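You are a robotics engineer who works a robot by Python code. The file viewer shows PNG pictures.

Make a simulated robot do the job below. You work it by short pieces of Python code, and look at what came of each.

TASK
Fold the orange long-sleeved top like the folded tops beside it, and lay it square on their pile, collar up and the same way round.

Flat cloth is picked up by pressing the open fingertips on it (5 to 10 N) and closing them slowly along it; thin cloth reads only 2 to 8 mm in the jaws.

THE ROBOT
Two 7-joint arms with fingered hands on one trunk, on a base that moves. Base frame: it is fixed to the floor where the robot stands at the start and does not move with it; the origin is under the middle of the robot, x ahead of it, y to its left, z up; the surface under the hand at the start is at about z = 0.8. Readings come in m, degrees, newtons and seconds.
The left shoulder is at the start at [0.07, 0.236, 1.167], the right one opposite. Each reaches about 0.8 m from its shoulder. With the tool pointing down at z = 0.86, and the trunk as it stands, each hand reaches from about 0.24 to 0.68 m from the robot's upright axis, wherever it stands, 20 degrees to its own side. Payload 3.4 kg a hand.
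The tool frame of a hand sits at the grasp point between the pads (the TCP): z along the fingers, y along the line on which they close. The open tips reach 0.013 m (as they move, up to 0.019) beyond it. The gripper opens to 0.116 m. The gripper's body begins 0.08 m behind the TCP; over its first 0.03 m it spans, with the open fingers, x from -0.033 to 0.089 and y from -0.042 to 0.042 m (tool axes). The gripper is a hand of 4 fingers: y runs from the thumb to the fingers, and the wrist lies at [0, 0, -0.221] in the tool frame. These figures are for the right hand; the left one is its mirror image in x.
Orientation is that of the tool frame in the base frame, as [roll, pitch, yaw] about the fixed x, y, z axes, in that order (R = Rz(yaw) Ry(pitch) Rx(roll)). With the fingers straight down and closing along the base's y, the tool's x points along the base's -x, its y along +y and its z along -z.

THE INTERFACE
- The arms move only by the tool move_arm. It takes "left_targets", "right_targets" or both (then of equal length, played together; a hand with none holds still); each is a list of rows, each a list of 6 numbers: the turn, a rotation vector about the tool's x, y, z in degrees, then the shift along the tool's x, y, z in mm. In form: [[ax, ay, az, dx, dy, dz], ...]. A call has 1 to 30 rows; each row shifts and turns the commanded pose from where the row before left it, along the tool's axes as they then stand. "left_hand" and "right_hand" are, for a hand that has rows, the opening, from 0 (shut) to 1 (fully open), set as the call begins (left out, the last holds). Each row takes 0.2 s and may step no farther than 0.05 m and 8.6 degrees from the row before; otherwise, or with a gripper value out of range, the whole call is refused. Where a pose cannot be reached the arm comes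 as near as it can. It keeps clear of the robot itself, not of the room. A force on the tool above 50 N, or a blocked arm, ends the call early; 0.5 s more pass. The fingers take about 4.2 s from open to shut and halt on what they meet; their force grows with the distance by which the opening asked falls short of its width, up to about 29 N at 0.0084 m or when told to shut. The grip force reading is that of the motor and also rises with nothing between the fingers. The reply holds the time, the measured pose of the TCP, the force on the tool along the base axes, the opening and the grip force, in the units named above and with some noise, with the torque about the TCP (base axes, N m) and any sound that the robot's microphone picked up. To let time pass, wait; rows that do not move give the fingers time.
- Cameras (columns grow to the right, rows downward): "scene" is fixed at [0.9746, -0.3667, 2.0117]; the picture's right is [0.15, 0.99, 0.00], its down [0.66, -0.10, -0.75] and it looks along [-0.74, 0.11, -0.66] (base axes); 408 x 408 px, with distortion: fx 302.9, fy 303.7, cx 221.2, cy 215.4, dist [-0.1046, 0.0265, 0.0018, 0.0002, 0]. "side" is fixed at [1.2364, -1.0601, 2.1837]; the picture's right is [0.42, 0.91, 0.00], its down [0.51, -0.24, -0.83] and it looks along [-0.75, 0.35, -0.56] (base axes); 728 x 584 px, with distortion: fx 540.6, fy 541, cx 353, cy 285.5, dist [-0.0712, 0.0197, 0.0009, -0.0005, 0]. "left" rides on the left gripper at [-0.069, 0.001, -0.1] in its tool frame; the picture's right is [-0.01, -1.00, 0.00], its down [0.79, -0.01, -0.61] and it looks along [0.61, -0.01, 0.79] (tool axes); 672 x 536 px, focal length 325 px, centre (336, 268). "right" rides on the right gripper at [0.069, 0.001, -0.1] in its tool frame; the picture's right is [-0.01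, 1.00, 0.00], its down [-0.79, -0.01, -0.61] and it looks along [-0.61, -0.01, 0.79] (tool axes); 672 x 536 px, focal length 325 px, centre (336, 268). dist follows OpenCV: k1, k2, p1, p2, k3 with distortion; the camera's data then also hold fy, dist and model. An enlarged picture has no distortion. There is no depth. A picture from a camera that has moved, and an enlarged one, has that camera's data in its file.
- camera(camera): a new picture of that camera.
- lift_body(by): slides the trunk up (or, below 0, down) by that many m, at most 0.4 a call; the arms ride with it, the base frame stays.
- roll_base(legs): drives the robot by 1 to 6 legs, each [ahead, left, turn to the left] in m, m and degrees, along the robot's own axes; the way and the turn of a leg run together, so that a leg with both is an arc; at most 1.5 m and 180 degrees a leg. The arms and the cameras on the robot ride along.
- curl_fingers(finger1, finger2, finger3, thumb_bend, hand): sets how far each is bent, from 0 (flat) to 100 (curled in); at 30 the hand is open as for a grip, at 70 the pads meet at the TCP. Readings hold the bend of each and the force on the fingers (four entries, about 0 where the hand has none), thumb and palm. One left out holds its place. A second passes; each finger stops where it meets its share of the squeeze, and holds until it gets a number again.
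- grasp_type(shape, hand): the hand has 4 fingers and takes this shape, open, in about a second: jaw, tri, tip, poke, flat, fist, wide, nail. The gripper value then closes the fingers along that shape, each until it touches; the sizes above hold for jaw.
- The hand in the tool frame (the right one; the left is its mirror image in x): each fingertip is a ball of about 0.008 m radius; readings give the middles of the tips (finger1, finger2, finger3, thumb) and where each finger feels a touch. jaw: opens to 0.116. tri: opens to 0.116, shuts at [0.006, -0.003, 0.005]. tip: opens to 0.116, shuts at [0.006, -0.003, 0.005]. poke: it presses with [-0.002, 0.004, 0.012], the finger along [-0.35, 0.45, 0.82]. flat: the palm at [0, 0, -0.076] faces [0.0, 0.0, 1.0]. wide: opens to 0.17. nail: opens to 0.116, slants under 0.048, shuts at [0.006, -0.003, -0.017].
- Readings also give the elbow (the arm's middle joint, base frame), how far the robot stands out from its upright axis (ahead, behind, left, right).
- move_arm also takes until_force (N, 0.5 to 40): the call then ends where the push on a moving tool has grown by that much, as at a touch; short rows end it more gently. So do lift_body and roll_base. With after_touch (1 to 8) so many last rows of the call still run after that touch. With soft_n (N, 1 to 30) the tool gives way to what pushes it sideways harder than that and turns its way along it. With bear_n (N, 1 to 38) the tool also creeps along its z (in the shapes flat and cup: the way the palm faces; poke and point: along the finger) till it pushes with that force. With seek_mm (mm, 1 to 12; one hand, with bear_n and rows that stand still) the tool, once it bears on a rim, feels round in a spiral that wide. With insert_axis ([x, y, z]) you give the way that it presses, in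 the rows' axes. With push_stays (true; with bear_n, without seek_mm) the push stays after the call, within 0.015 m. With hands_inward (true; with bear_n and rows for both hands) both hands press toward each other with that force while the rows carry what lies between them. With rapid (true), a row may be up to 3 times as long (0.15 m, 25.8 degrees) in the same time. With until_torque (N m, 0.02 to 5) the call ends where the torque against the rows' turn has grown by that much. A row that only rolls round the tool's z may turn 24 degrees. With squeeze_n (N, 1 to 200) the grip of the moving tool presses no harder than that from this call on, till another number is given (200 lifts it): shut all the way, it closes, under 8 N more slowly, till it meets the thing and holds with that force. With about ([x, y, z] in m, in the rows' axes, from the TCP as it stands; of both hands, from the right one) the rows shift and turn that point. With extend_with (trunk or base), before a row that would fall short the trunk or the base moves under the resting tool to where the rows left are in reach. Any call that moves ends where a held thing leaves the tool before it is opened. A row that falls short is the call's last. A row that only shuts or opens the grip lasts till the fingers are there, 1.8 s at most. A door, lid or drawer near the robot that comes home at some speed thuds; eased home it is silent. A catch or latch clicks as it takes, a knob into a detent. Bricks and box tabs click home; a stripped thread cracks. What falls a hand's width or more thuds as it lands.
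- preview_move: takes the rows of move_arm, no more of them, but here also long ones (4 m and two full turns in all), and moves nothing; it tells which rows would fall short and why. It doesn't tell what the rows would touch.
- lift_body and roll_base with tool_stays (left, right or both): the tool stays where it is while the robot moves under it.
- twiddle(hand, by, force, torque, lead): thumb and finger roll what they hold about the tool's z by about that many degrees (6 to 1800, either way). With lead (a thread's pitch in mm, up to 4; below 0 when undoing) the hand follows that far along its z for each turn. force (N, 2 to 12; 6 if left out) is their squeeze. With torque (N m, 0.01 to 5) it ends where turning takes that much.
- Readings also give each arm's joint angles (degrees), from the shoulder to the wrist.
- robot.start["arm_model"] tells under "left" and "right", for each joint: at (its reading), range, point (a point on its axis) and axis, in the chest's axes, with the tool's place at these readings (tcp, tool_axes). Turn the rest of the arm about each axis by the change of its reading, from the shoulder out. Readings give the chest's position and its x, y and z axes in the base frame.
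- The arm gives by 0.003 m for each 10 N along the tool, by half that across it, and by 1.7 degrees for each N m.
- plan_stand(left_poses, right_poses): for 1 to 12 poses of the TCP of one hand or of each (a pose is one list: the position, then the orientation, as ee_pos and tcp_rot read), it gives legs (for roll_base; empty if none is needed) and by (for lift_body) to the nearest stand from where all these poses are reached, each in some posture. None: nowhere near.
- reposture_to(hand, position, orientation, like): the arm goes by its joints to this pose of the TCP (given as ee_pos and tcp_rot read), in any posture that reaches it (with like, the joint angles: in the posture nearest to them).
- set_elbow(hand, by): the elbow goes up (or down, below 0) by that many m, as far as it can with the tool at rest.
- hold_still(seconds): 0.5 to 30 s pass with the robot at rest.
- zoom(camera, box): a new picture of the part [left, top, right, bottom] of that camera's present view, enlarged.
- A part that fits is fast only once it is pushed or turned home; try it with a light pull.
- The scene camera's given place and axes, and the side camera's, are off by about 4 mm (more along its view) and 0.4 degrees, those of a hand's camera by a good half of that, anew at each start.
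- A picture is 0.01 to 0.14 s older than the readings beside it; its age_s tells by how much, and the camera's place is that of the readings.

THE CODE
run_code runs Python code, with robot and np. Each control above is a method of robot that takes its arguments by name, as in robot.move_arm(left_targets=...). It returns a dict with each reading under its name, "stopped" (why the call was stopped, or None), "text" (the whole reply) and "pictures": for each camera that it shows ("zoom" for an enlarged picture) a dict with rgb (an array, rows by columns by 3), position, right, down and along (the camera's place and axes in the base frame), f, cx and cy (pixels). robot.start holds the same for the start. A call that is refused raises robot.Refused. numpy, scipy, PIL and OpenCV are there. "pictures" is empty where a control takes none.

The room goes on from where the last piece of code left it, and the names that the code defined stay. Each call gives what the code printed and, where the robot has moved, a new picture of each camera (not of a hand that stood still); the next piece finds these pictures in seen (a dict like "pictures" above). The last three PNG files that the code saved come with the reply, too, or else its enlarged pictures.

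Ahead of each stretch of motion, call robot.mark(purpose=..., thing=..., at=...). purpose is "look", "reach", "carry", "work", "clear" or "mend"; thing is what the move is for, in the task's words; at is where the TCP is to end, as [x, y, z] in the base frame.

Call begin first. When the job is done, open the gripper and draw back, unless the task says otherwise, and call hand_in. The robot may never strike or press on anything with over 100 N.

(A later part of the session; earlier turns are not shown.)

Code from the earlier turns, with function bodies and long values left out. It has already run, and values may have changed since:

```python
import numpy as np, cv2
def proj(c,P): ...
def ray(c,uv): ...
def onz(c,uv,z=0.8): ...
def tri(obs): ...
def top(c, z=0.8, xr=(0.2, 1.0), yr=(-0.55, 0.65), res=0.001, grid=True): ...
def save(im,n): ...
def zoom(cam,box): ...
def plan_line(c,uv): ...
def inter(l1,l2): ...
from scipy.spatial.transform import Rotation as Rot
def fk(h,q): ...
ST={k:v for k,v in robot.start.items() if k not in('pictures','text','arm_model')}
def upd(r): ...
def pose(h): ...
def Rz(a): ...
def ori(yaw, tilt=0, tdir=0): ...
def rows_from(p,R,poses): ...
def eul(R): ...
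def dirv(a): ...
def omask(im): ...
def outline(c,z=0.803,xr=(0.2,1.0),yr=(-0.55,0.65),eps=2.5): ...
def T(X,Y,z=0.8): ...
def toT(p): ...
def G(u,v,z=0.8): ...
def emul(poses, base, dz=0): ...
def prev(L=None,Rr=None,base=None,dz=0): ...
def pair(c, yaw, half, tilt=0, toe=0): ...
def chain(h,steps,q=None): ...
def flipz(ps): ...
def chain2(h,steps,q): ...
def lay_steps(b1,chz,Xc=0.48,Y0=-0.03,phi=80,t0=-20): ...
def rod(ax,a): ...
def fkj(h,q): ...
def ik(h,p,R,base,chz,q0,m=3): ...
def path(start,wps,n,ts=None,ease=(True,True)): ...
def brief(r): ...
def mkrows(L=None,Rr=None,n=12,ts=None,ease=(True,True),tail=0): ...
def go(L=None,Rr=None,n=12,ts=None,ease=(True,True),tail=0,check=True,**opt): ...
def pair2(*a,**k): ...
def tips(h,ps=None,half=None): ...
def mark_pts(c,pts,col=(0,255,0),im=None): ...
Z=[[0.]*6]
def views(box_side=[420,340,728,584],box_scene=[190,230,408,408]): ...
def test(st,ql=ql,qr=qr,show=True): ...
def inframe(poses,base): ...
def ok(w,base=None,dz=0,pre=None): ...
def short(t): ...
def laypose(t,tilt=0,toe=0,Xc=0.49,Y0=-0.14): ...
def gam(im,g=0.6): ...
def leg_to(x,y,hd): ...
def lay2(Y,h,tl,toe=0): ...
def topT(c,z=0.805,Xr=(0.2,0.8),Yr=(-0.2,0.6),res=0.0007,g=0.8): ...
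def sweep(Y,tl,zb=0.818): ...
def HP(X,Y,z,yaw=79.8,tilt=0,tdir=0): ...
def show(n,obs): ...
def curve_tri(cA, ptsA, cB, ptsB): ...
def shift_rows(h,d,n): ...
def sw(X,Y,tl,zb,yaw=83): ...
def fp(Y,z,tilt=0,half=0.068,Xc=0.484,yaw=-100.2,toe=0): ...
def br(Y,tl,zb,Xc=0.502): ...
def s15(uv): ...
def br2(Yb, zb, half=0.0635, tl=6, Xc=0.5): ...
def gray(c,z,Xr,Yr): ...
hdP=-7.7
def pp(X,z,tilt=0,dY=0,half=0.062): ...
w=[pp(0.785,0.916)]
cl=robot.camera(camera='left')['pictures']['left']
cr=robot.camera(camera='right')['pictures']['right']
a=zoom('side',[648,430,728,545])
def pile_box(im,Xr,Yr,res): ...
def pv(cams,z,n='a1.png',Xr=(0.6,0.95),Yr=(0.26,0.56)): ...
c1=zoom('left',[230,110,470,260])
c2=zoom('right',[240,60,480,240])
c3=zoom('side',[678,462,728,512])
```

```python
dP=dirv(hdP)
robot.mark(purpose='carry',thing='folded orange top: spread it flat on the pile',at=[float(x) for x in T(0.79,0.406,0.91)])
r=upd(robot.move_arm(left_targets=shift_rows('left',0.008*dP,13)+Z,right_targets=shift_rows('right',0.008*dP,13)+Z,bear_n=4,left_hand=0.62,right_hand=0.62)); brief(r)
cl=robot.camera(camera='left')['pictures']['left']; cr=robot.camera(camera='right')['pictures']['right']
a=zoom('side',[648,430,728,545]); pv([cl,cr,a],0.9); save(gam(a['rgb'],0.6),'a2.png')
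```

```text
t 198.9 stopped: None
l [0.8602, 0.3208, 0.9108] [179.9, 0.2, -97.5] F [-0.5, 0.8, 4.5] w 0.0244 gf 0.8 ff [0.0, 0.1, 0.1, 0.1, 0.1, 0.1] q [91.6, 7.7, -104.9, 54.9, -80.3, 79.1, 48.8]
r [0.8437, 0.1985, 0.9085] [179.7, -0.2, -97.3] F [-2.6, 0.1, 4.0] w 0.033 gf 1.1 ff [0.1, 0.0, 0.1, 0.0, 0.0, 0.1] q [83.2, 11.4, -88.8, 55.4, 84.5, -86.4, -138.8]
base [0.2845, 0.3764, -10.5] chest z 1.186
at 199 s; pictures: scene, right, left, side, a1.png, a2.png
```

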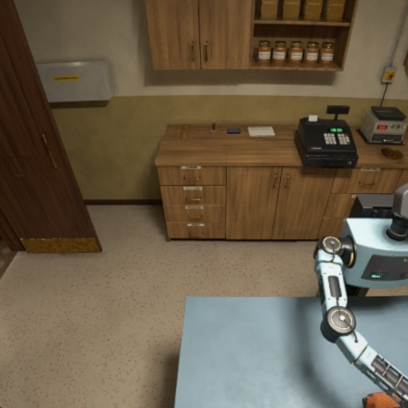

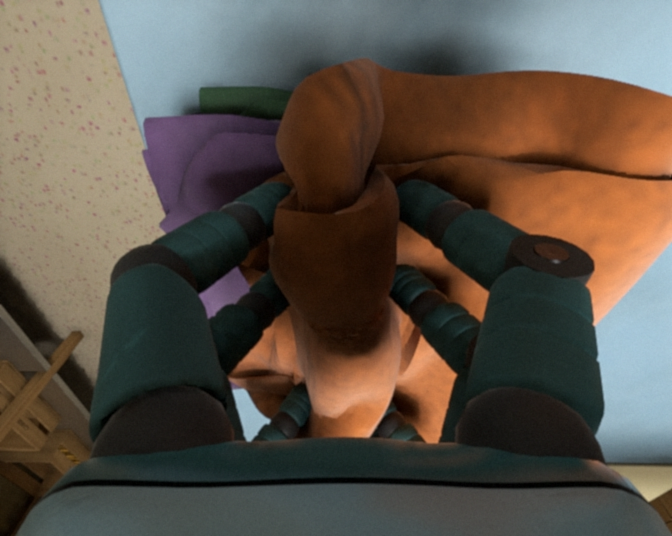

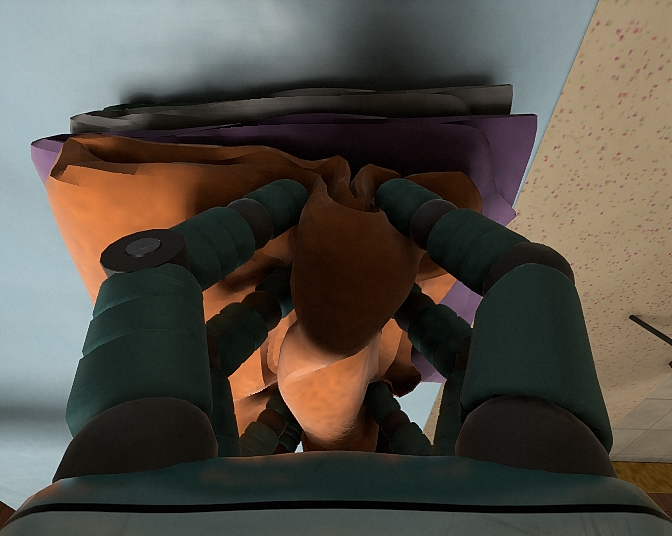

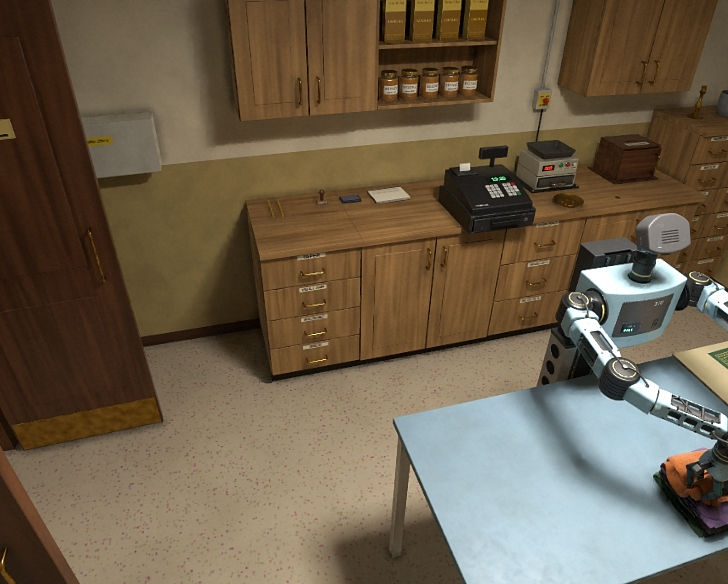

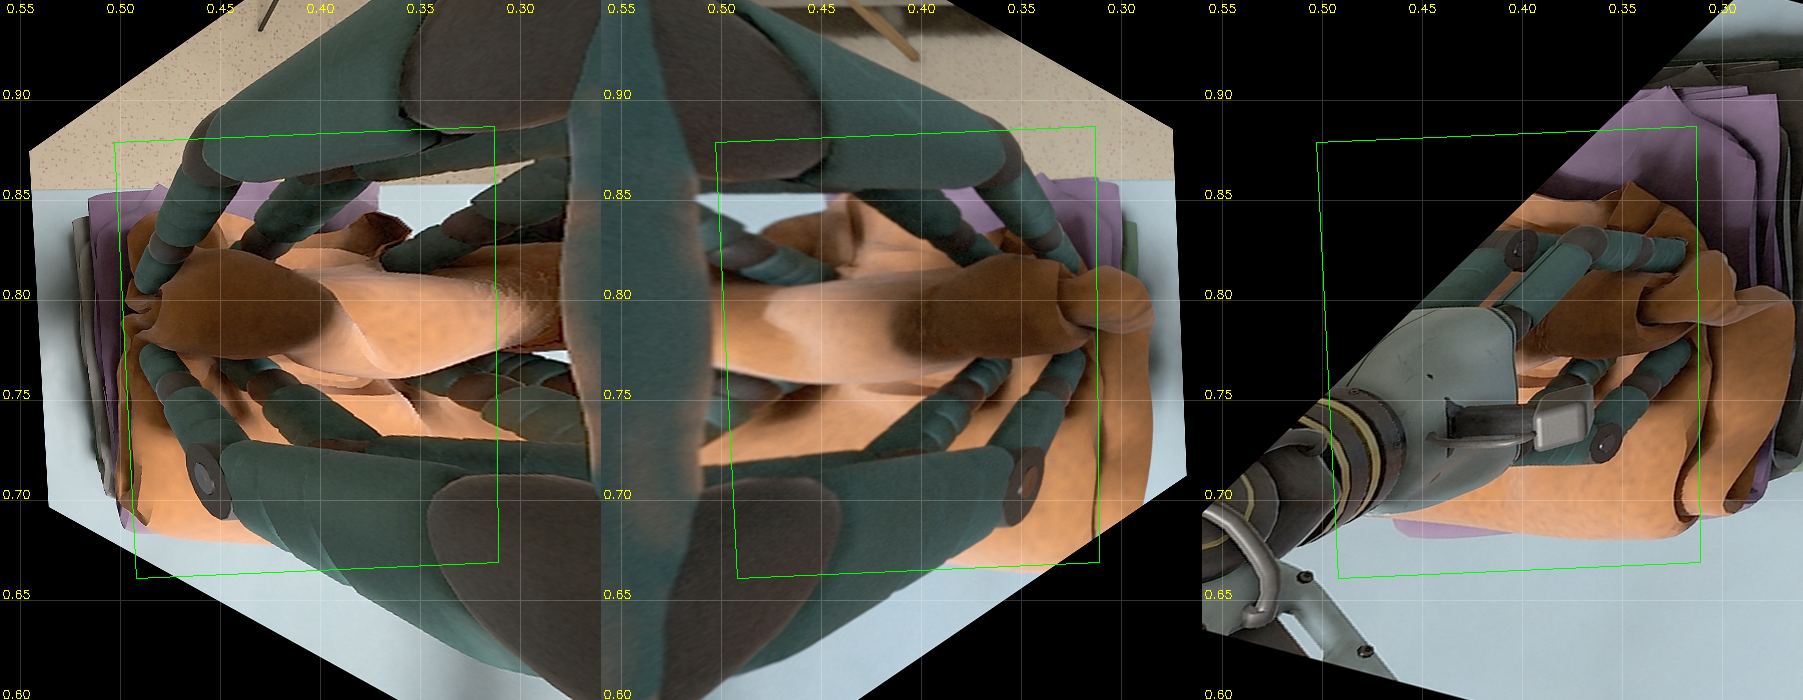

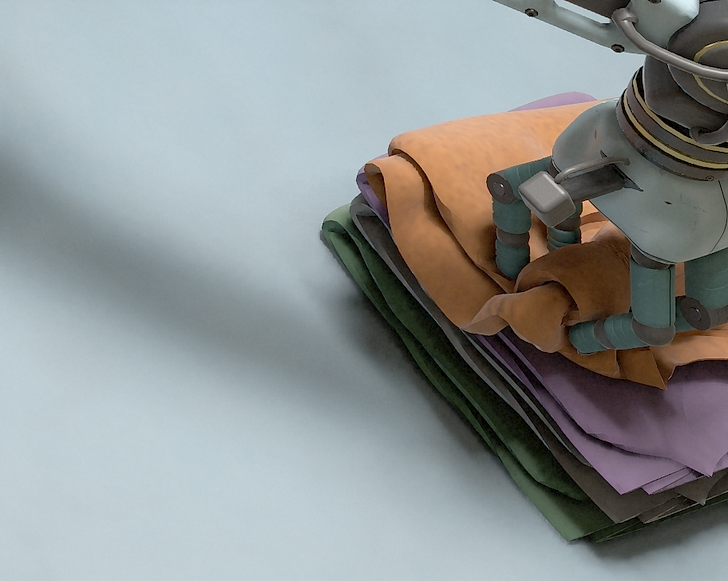

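```python
r=upd(robot.move_arm(left_targets=shift_rows('left',-0.008*dP,10)+Z*2,right_targets=shift_rows('right',-0.004*dP,10)+Z*2,bear_n=2,left_hand=0.66,right_hand=0.66)); brief(r)
print(ST['left_fingertips'],ST['right_fingertips'])
cl=robot.camera(camera='left')['pictures']['left']; cr=robot.camera(camera='right')['pictures']['right']
a=zoom('side',[648,430,728,545]); pv([cl,cr,a],0.9); save(gam(a['rgb'],0.6),'a2.png')
```

```text
t 204.7 stopped: None
l [0.8534, 0.3221, 0.9104] [180.0, 0.3, -97.5] F [1.2, 0.3, 2.1] w 0.0446 gf 0.2 ff [0.0, 0.0, 0.0, 0.0, 0.1, 0.0] q [92.2, 9.4, -105.1, 58.9, -80.7, 78.7, 51.1]
r [0.8402, 0.1982, 0.9077] [179.8, -0.2, -97.3] F [-0.8, 0.4, 2.5] w 0.0515 gf 0.3 ff [0.0, 0.0, 0.0, 0.0, 0.1, 0.0] q [83.1, 12.7, -88.7, 57.9, 84.3, -86.4, -137.6]
base [0.2845, 0.3764, -10.5] chest z 1.1859
[[-0.019, 0.0314, 0.0042], [0.019, 0.0308, 0.004], [0.0188, -0.0296, 0.0049], [-0.0184, -0.0292, 0.0035]] [[0.0186, 0.0374, 0.0055], [-0.0189, 0.0347, 0.0039], [-0.019, -0.0309, 0.0047], [0.0179, -0.0322, 0.0043]]
at 205 s; pictures: scene, right, left, side, a1.png, a2.png
```

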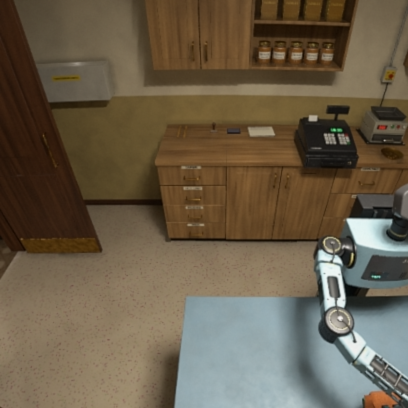

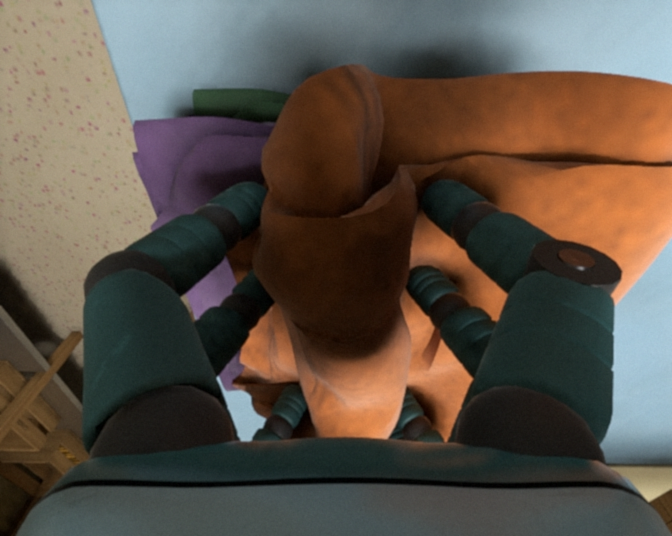

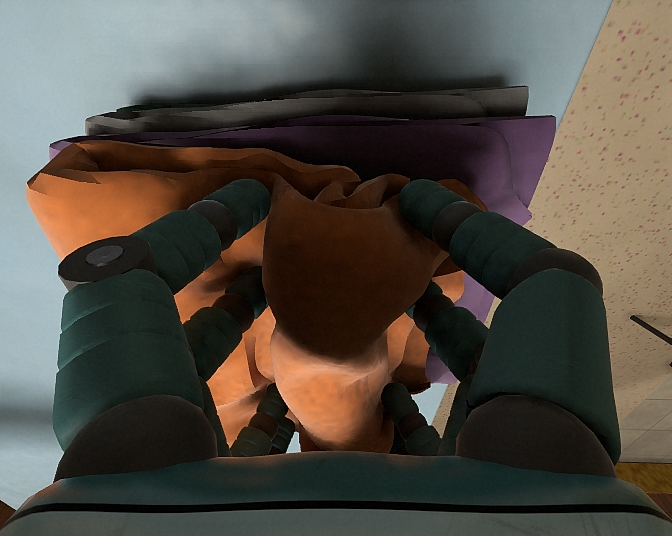

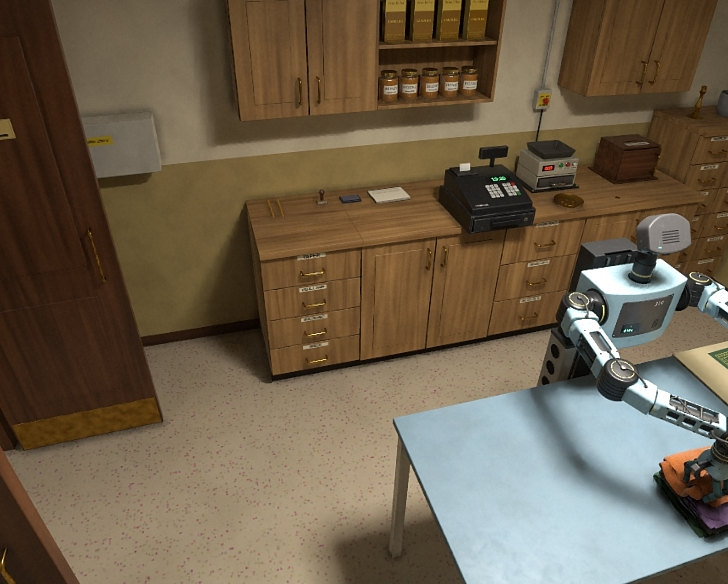

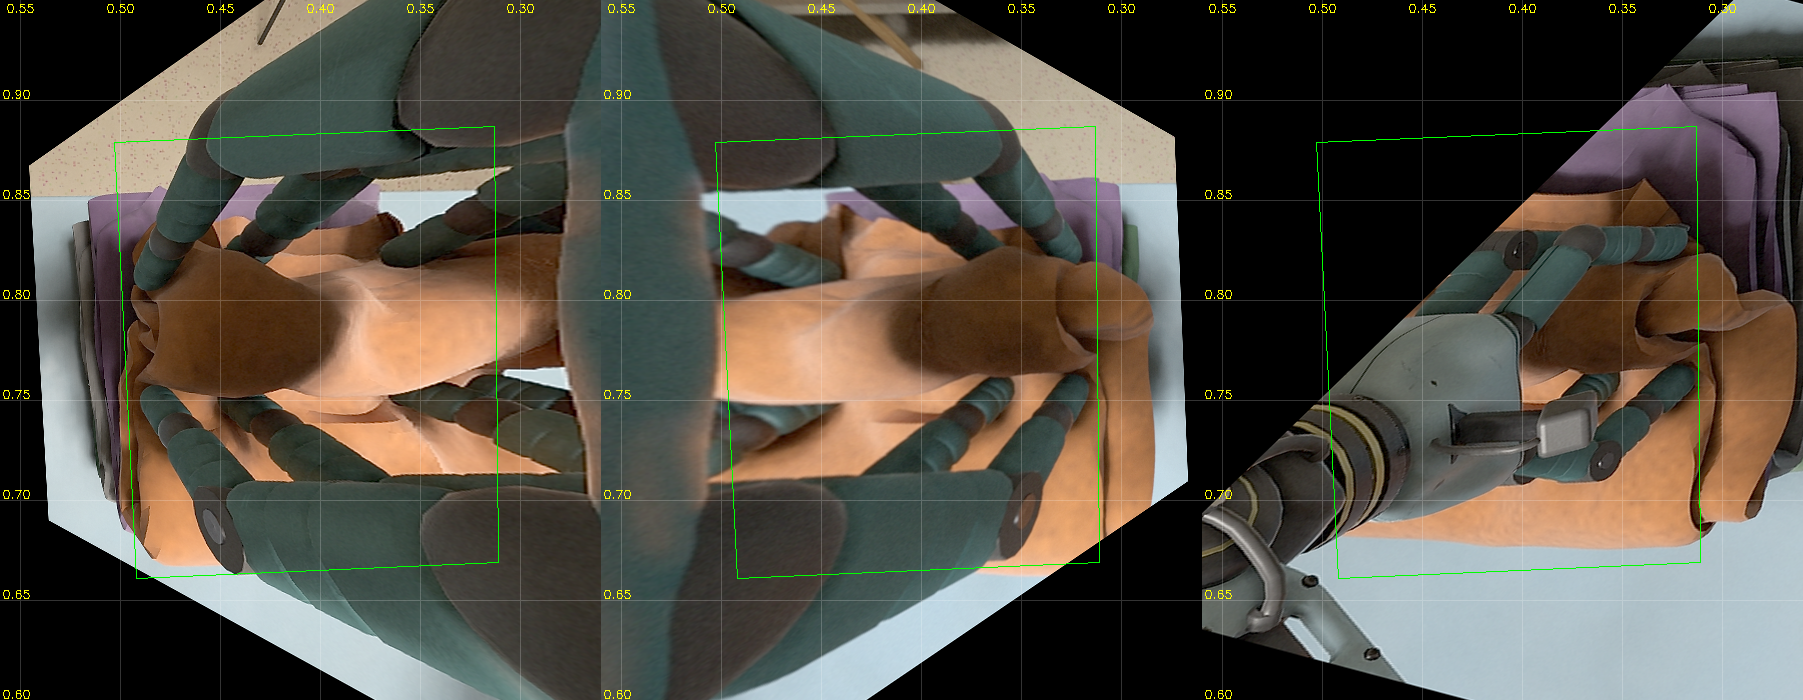

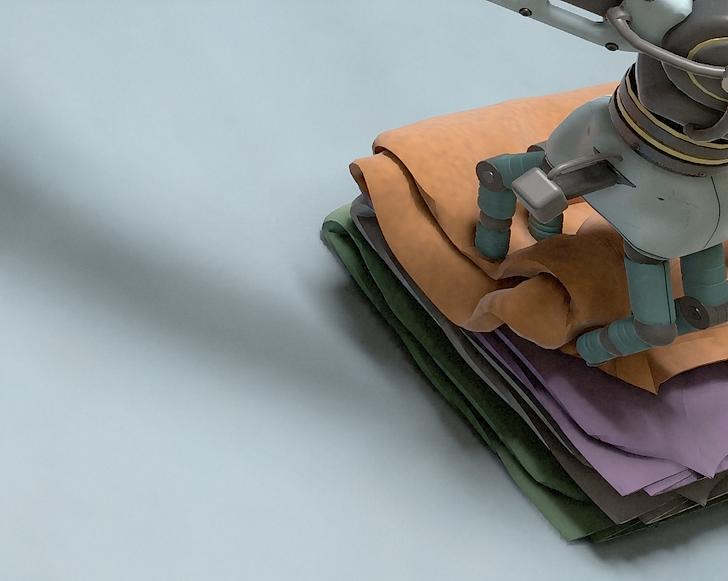

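```python
robot.mark(purpose='mend',thing='hump left by the grip in the orange top',at=[float(x) for x in T(0.84,0.408,0.96)])
w=[pp(0.787,0.935),pp(0.80,0.968,4),pp(0.85,0.975,14)]
r=go([x[0] for x in w],[x[1] for x in w],n=10)
cl=robot.camera(camera='left')['pictures']['left']; cr=robot.camera(camera='right')['pictures']['right']
a=zoom('side',[648,430,728,545]); pv([cl,cr,a],0.9); save(gam(a['rgb'],0.6),'a2.png')
```

```text
t 207.6 stopped: None
l [0.9178, 0.314, 0.9736] [-166.3, -0.2, -97.6] F [0.3, 1.3, -0.1] w 0.0769 gf 0.0 ff [0.0, 0.0, 0.1, 0.1, 0.0, 0.0] q [97.9, 8.4, -104.3, 55.5, -86.6, 74.4, 50.1]
r [0.9014, 0.1911, 0.9749] [-166.0, -0.1, -97.9] F [-0.2, 0.5, 0.2] w 0.0752 gf 0.0 ff [0.0, 0.0, 0.0, 0.1, 0.0, 0.0] q [88.6, 11.7, -86.1, 56.3, 77.2, -81.8, -137.4]
base [0.2845, 0.3764, -10.5] chest z 1.1859
at 208 s; pictures: scene, right, left, side, a1.png, a2.png
```

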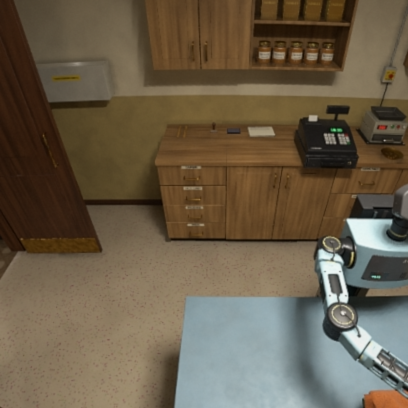

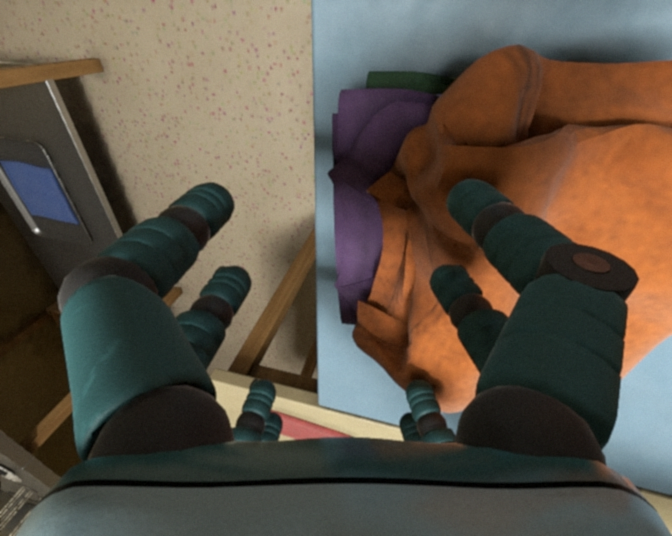

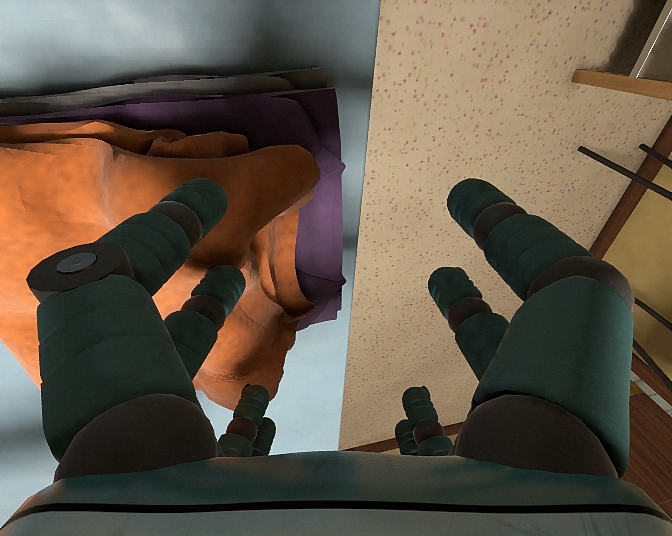

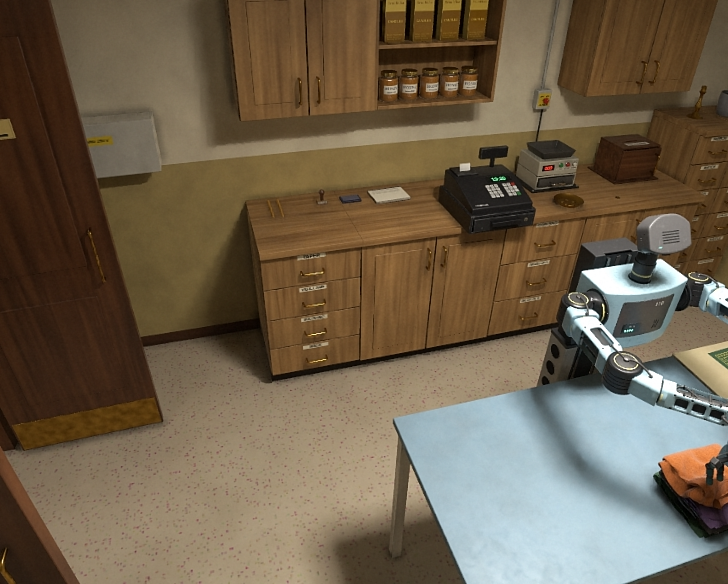

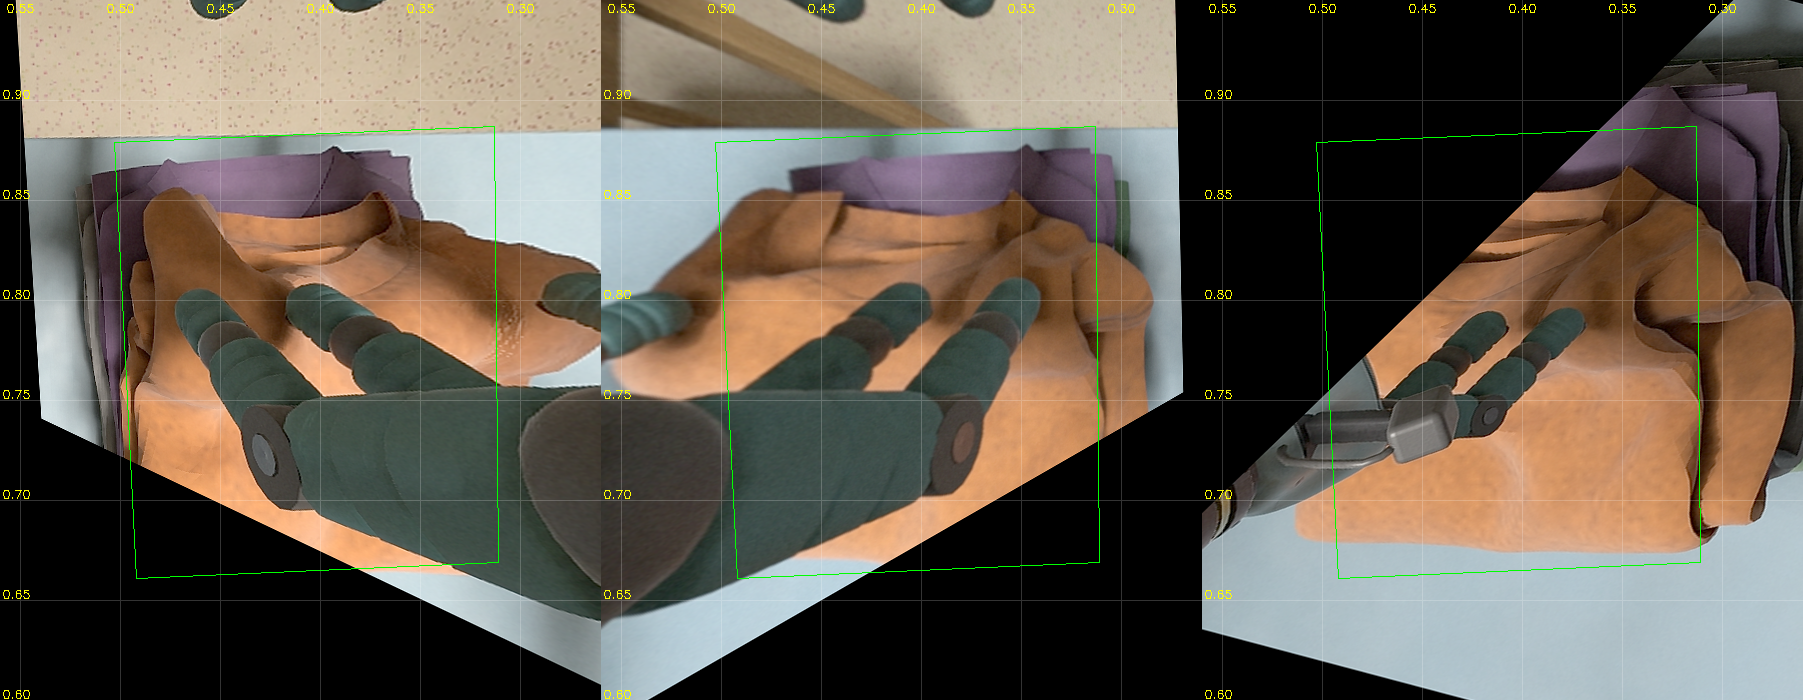

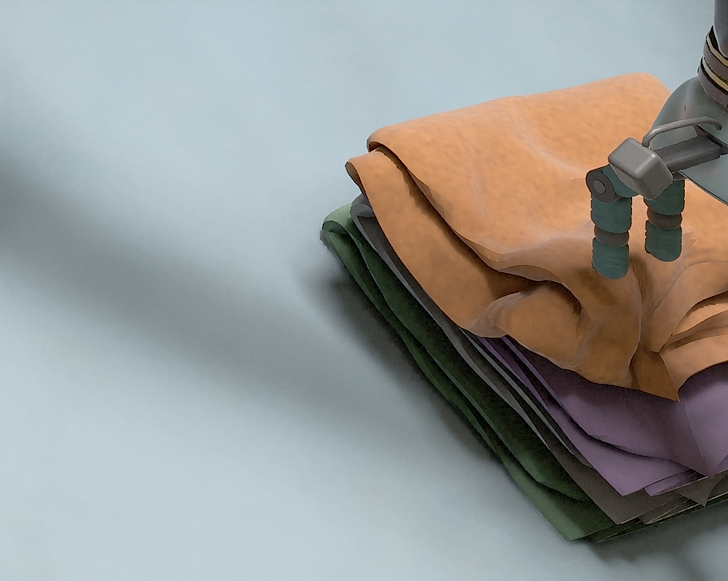

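```python
def nr(XL,XR,zL,zR,tl,hs=0.046,half=0.062):  # middles of the rear fingertips
    s,c=np.sin(np.radians(tl)),np.cos(np.radians(tl))
    l=pp(XL+hs*c-0.005*s,zL+hs*s+0.005*c,tl,0,half)[0]; r_=pp(XR+hs*c-0.005*s,zR+hs*s+0.005*c,tl,0,half)[1]
    return l,r_
w=[nr(0.84,0.845,0.945,0.945,18),nr(0.84,0.845,0.917,0.915,18),nr(0.817,0.824,0.911,0.909,18)]
wd=[nr(0.817,0.824,0.904,0.902,18),nr(0.86,0.867,0.904,0.902,24),nr(0.88,0.885,0.904,0.902,28)]
print(short(ok(w+wd)))
r=go([x[0] for x in w],[x[1] for x in w],n=12)
if r:
    r=upd(robot.move_arm(left_targets=Z*6,right_targets=Z*6,bear_n=2.5)); brief(r)
    print([ (toT(tips(h)).round(3).tolist(),tips(h)[:,2].round(3).tolist()) for h in('left','right')])
    a=zoom('side',[648,430,728,545]); save(gam(a['rgb'],0.6),'a2.png')
```

```text
OK
t 210.5 stopped: None
l [0.9268, 0.3127, 0.93] [-162.0, 0.2, -97.6] F [0.9, 0.6, 0.4] w 0.0769 gf 0.0 ff [0.0, 0.0, 0.0, 0.1, 0.0, 0.0] q [94.5, 8.5, -107.6, 57.5, -92.1, 67.1, 54.1]
r [0.9169, 0.189, 0.9276] [-162.0, 0.0, -97.8] F [0.4, 0.4, 0.3] w 0.0752 gf 0.0 ff [0.1, 0.0, 0.1, 0.0, 0.0, 0.1] q [85.4, 11.2, -90.8, 54.9, 74.7, -72.6, -136.2]
base [0.2845, 0.3764, -10.5] chest z 1.1855
t 212.3 stopped: None
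l [0.9276, 0.3123, 0.926] [-162.1, 0.2, -97.6] F [0.9, 1.4, 0.8] w 0.0769 gf 0.0 ff [0.1, 0.0, 0.0, 0.1, 0.0, 0.1] q [93.9, 8.1, -107.6, 56.6, -92.1, 66.8, 53.7]
r [0.9183, 0.1889, 0.9232] [-162.0, 0.0, -97.8] F [0.4, 0.4, 0.6] w 0.0752 gf 0.3 ff [0.0, 0.1, 0.0, 0.0, 0.0, 0.1] q [84.9, 10.6, -90.8, 53.8, 74.6, -72.1, -136.7]
base [0.2845, 0.3764, -10.5] chest z 1.1855
[([[0.815, 0.489], [0.816, 0.45], [0.904, 0.454], [0.903, 0.492]], [0.907, 0.907, 0.935, 0.935]), ([[0.829, 0.328], [0.827, 0.366], [0.914, 0.369], [0.916, 0.332]], [0.905, 0.905, 0.933, 0.934])]
at 212 s; pictures: scene, right, left, side, a2.png
```

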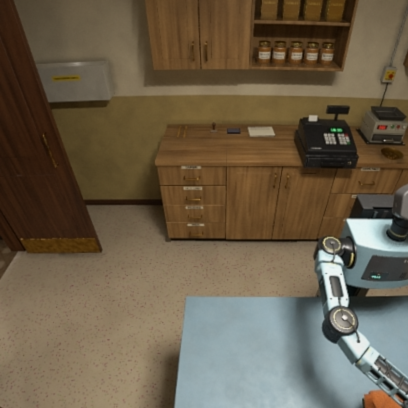

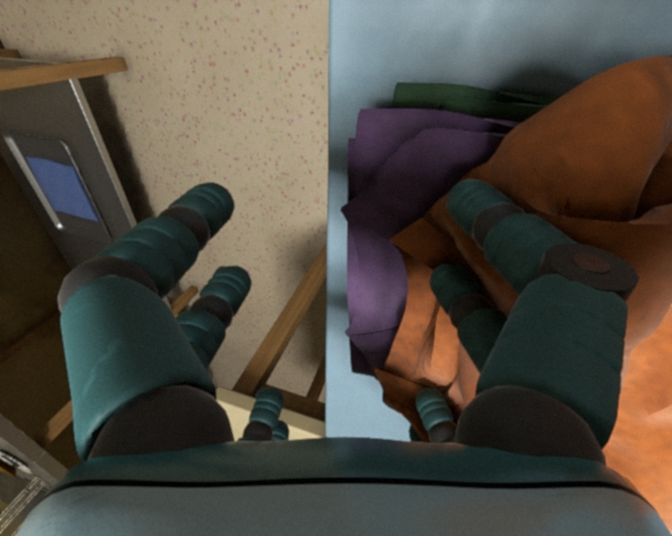

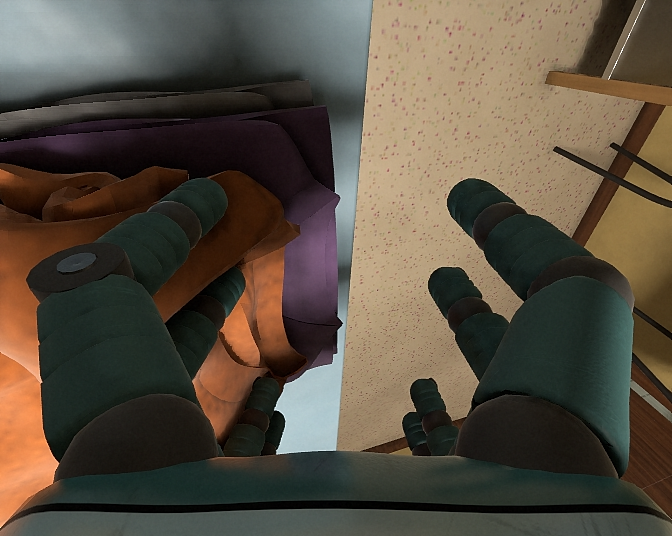

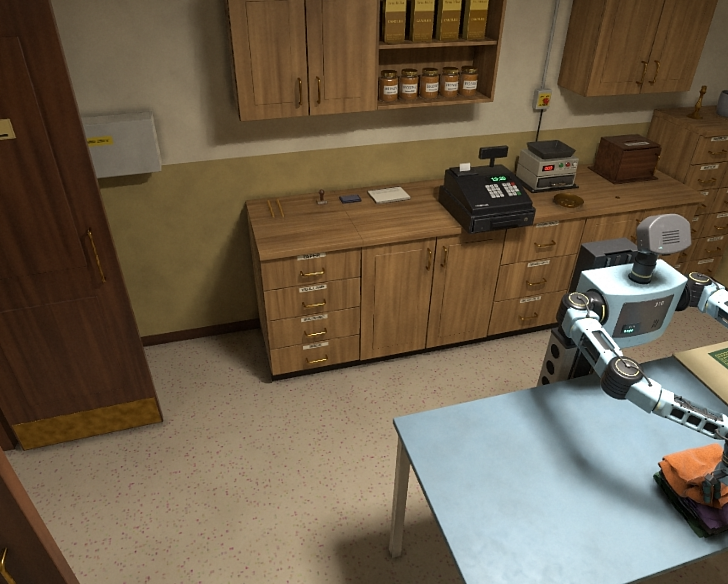

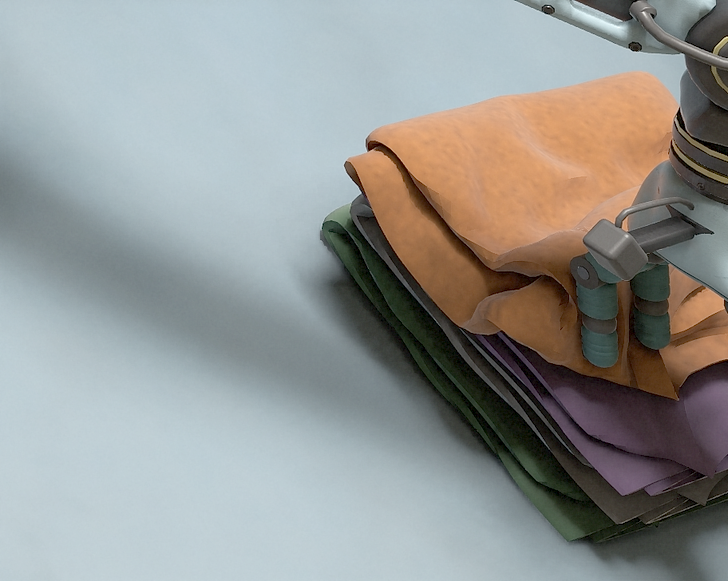

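```python
r=upd(robot.move_arm(left_targets=Z*8,right_targets=Z*8,bear_n=2.5)); brief(r)
def pivot_move(h,d,dtilt,n,pt):
    p,R=pose(h); c=p+R@pt; ax=np.cross([0,0,-1.],dP)
    R2=Rot.from_rotvec(ax*np.radians(dtilt)).as_matrix()@R
    return rows_from(p,R,path((p,R),[(c+d-R2@pt,R2)],n))
ptL=np.array([0,0.046,0.005]); ptR=np.array([0,0.046,0.005])
print([toT(pose(h)[0]+pose(h)[1]@ptL).round(3) for h in('left','right')])
r=upd(robot.move_arm(left_targets=pivot_move('left',0.04*dP,5,12,ptL),right_targets=pivot_move('right',0.036*dP,5,12,ptR),bear_n=2.5)); brief(r)
print([ (toT(tips(h)).round(3).tolist(),tips(h)[:,2].round(3).tolist()) for h in('left','right')])
cl=robot.camera(camera='left')['pictures']['left']; cr=robot.camera(camera='right')['pictures']['right']
a=zoom('side',[648,430,728,545]); pv([cl,cr,a],0.9); save(gam(a['rgb'],0.6),'a2.png')
```

```text
t 214.5 stopped: None
l [0.9287, 0.312, 0.9234] [-162.1, 0.2, -97.6] F [0.5, 1.1, 1.1] w 0.0775 gf 0.1 ff [0.1, 0.1, 0.1, 0.0, 0.1, 0.0] q [93.5, 7.7, -107.6, 55.8, -92.1, 66.6, 53.4]
r [0.9193, 0.1885, 0.9182] [-162.0, 0.0, -97.8] F [0.0, 0.6, 0.9] w 0.0752 gf 0.1 ff [0.0, 0.1, 0.1, 0.0, 0.0, 0.0] q [84.4, 10.2, -90.8, 52.9, 74.4, -71.6, -137.1]
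base [0.2845, 0.3764, -10.5] chest z 1.1855
[array([0.817, 0.47 ]), array([0.829, 0.347])]
t 217.4 stopped: None
l [0.9696, 0.3069, 0.921] [-157.1, 0.2, -97.6] F [0.4, 1.3, 0.3] w 0.0775 gf 0.1 ff [0.0, 0.0, 0.0, 0.0, 0.1, 0.0] q [90.6, 2.0, -107.6, 42.4, -93.7, 62.2, 47.5]
r [0.9565, 0.1836, 0.9145] [-157.2, 0.0, -97.8] F [0.1, 1.0, 1.1] w 0.0752 gf 0.0 ff [0.5, 0.1, 0.0, 0.0, 0.0, 0.0] q [83.2, 3.6, -90.2, 39.3, 72.5, -65.5, -143.0]
base [0.2845, 0.3764, -10.5] chest z 1.1855
[([[0.858, 0.492], [0.86, 0.453], [0.945, 0.456], [0.944, 0.495]], [0.899, 0.898, 0.934, 0.934]), ([[0.869, 0.329], [0.867, 0.367], [0.952, 0.37], [0.954, 0.333]], [0.892, 0.893, 0.928, 0.929])]
at 217 s; pictures: scene, right, left, side, a1.png, a2.png
```

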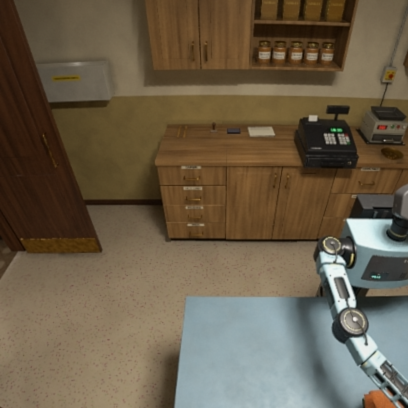

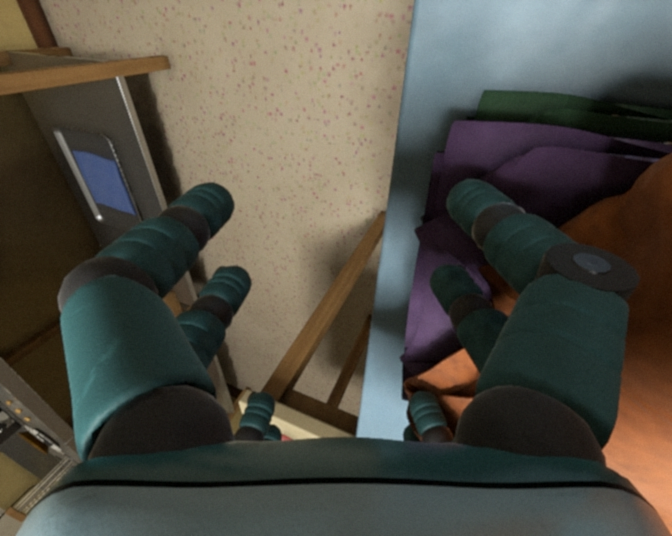

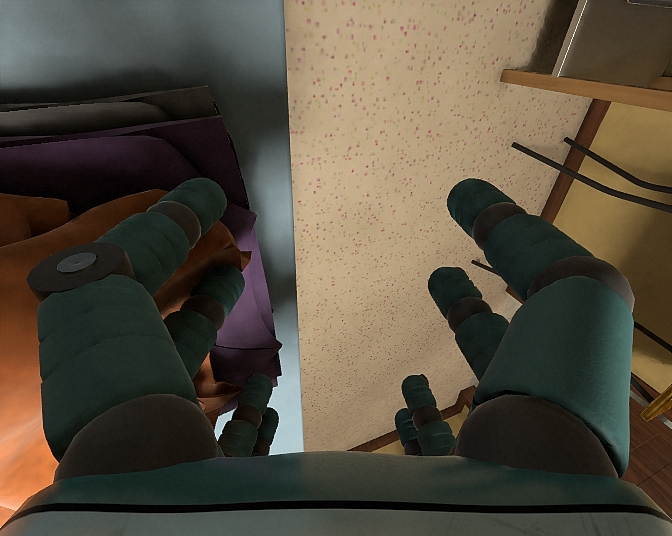

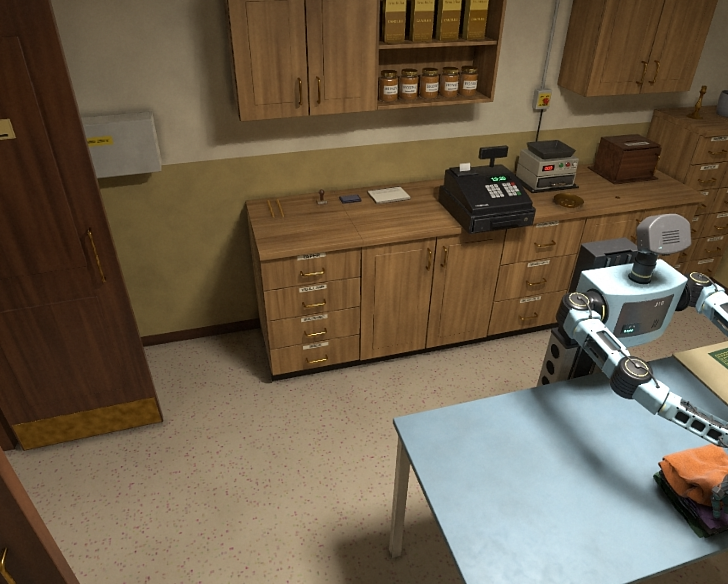

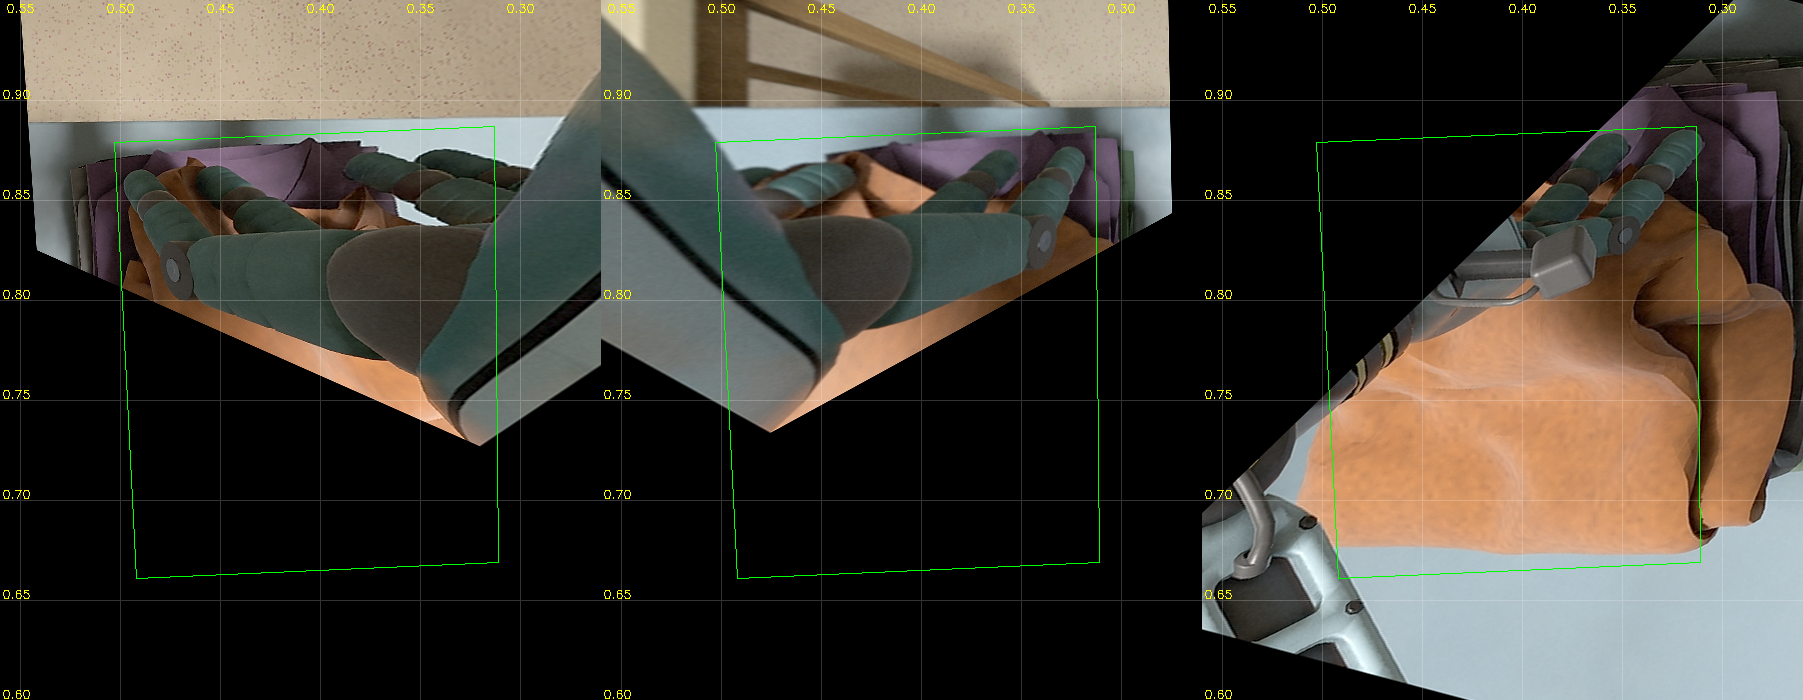

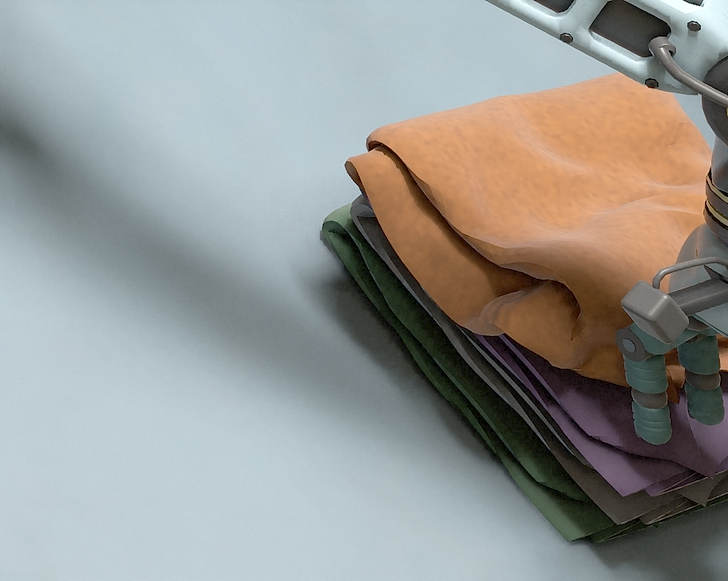

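```python
r=robot.hold_still(seconds=0.5) if False else None
print(ST.keys())
z=zoom('side',[648,430,728,545])
```

```text
dict_keys(['stopped', 'time', 'left_ee_pos', 'left_tcp_rot', 'left_wrist_force', 'left_torque', 'left_grip_width', 'left_grip_force', 'left_shape', 'left_bend', 'left_finger forces', 'left_fingertips', 'left_joint angles', 'left_elbow', 'right_ee_pos', 'right_tcp_rot', 'right_wrist_force', 'right_torque', 'right_grip_width', 'right_grip_force', 'right_shape', 'right_bend', 'right_finger forces', 'right_fingertips', 'right_joint angles', 'right_elbow', 'trunk travel left (down, up)', 'robot x, y, heading', 'stands out', 'chest position', 'chest axes', "left joints allow a turn about the tool's z of", "right joints allow a turn about the tool's z of", 'left_mean force', 'right_mean force', 'cut short', 'right_touch'])
at 217 s; pictures: 409_zoom.png
```

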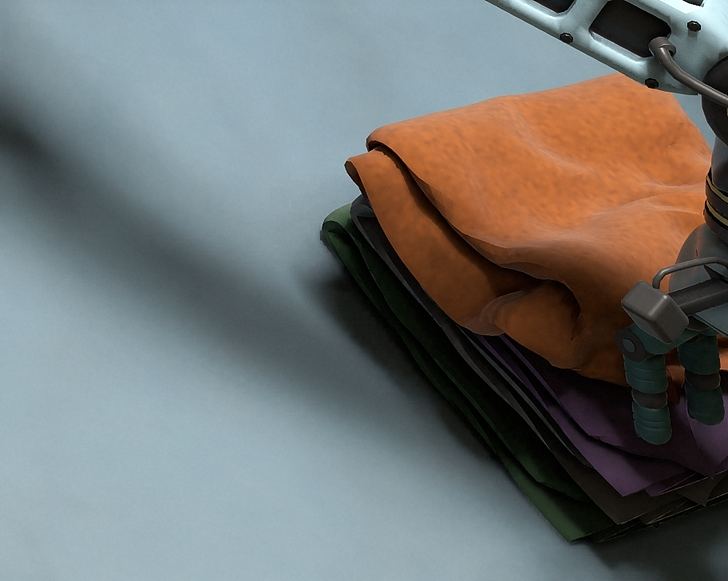

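```python
cl=robot.camera(camera='left')['pictures']['left']; cr=robot.camera(camera='right')['pictures']['right']; cs=robot.camera(camera='scene')['pictures']['scene']
save(np.hstack([gam(cl['rgb'],0.7),gam(cr['rgb'],0.7)]),'a1.png')
zs=zoom('scene',[290,270,408,408]); save(gam(zs['rgb'],0.8),'a2.png')
for h in ('left','right'):
    print(h,[ (toT(t).round(3),t[2].round(3)) for t in tips(h)])
    print(ST[h+'_bend'],ST[h+'_grip_width'],ST[h+'_joint angles'],ST[h+'_wrist_force'])
print(ST['trunk travel left (down, up)'],ST['stands out'])
```

```text
left [(array([0.858, 0.492]), np.float64(0.899)), (array([0.86 , 0.453]), np.float64(0.898)), (array([0.945, 0.456]), np.float64(0.934)), (array([0.944, 0.495]), np.float64(0.934))]
[43.0, 44.0, 44.0, 43.0] 0.0775 [90.6, 2.0, -107.6, 42.4, -93.7, 62.2, 47.5] [0.4, 1.3, 0.3]
right [(array([0.869, 0.329]), np.float64(0.892)), (array([0.867, 0.367]), np.float64(0.893)), (array([0.952, 0.37 ]), np.float64(0.928)), (array([0.954, 0.333]), np.float64(0.929))]
[44.0, 44.0, 44.0, 44.0] 0.0752 [83.2, 3.6, -90.2, 39.3, 72.5, -65.5, -143.0] [0.1, 1.0, 1.1]
[-0.693, 0.247] [0.75, 0.26, 0.3, 0.3]
at 217 s; pictures: a1.png, a2.png
```

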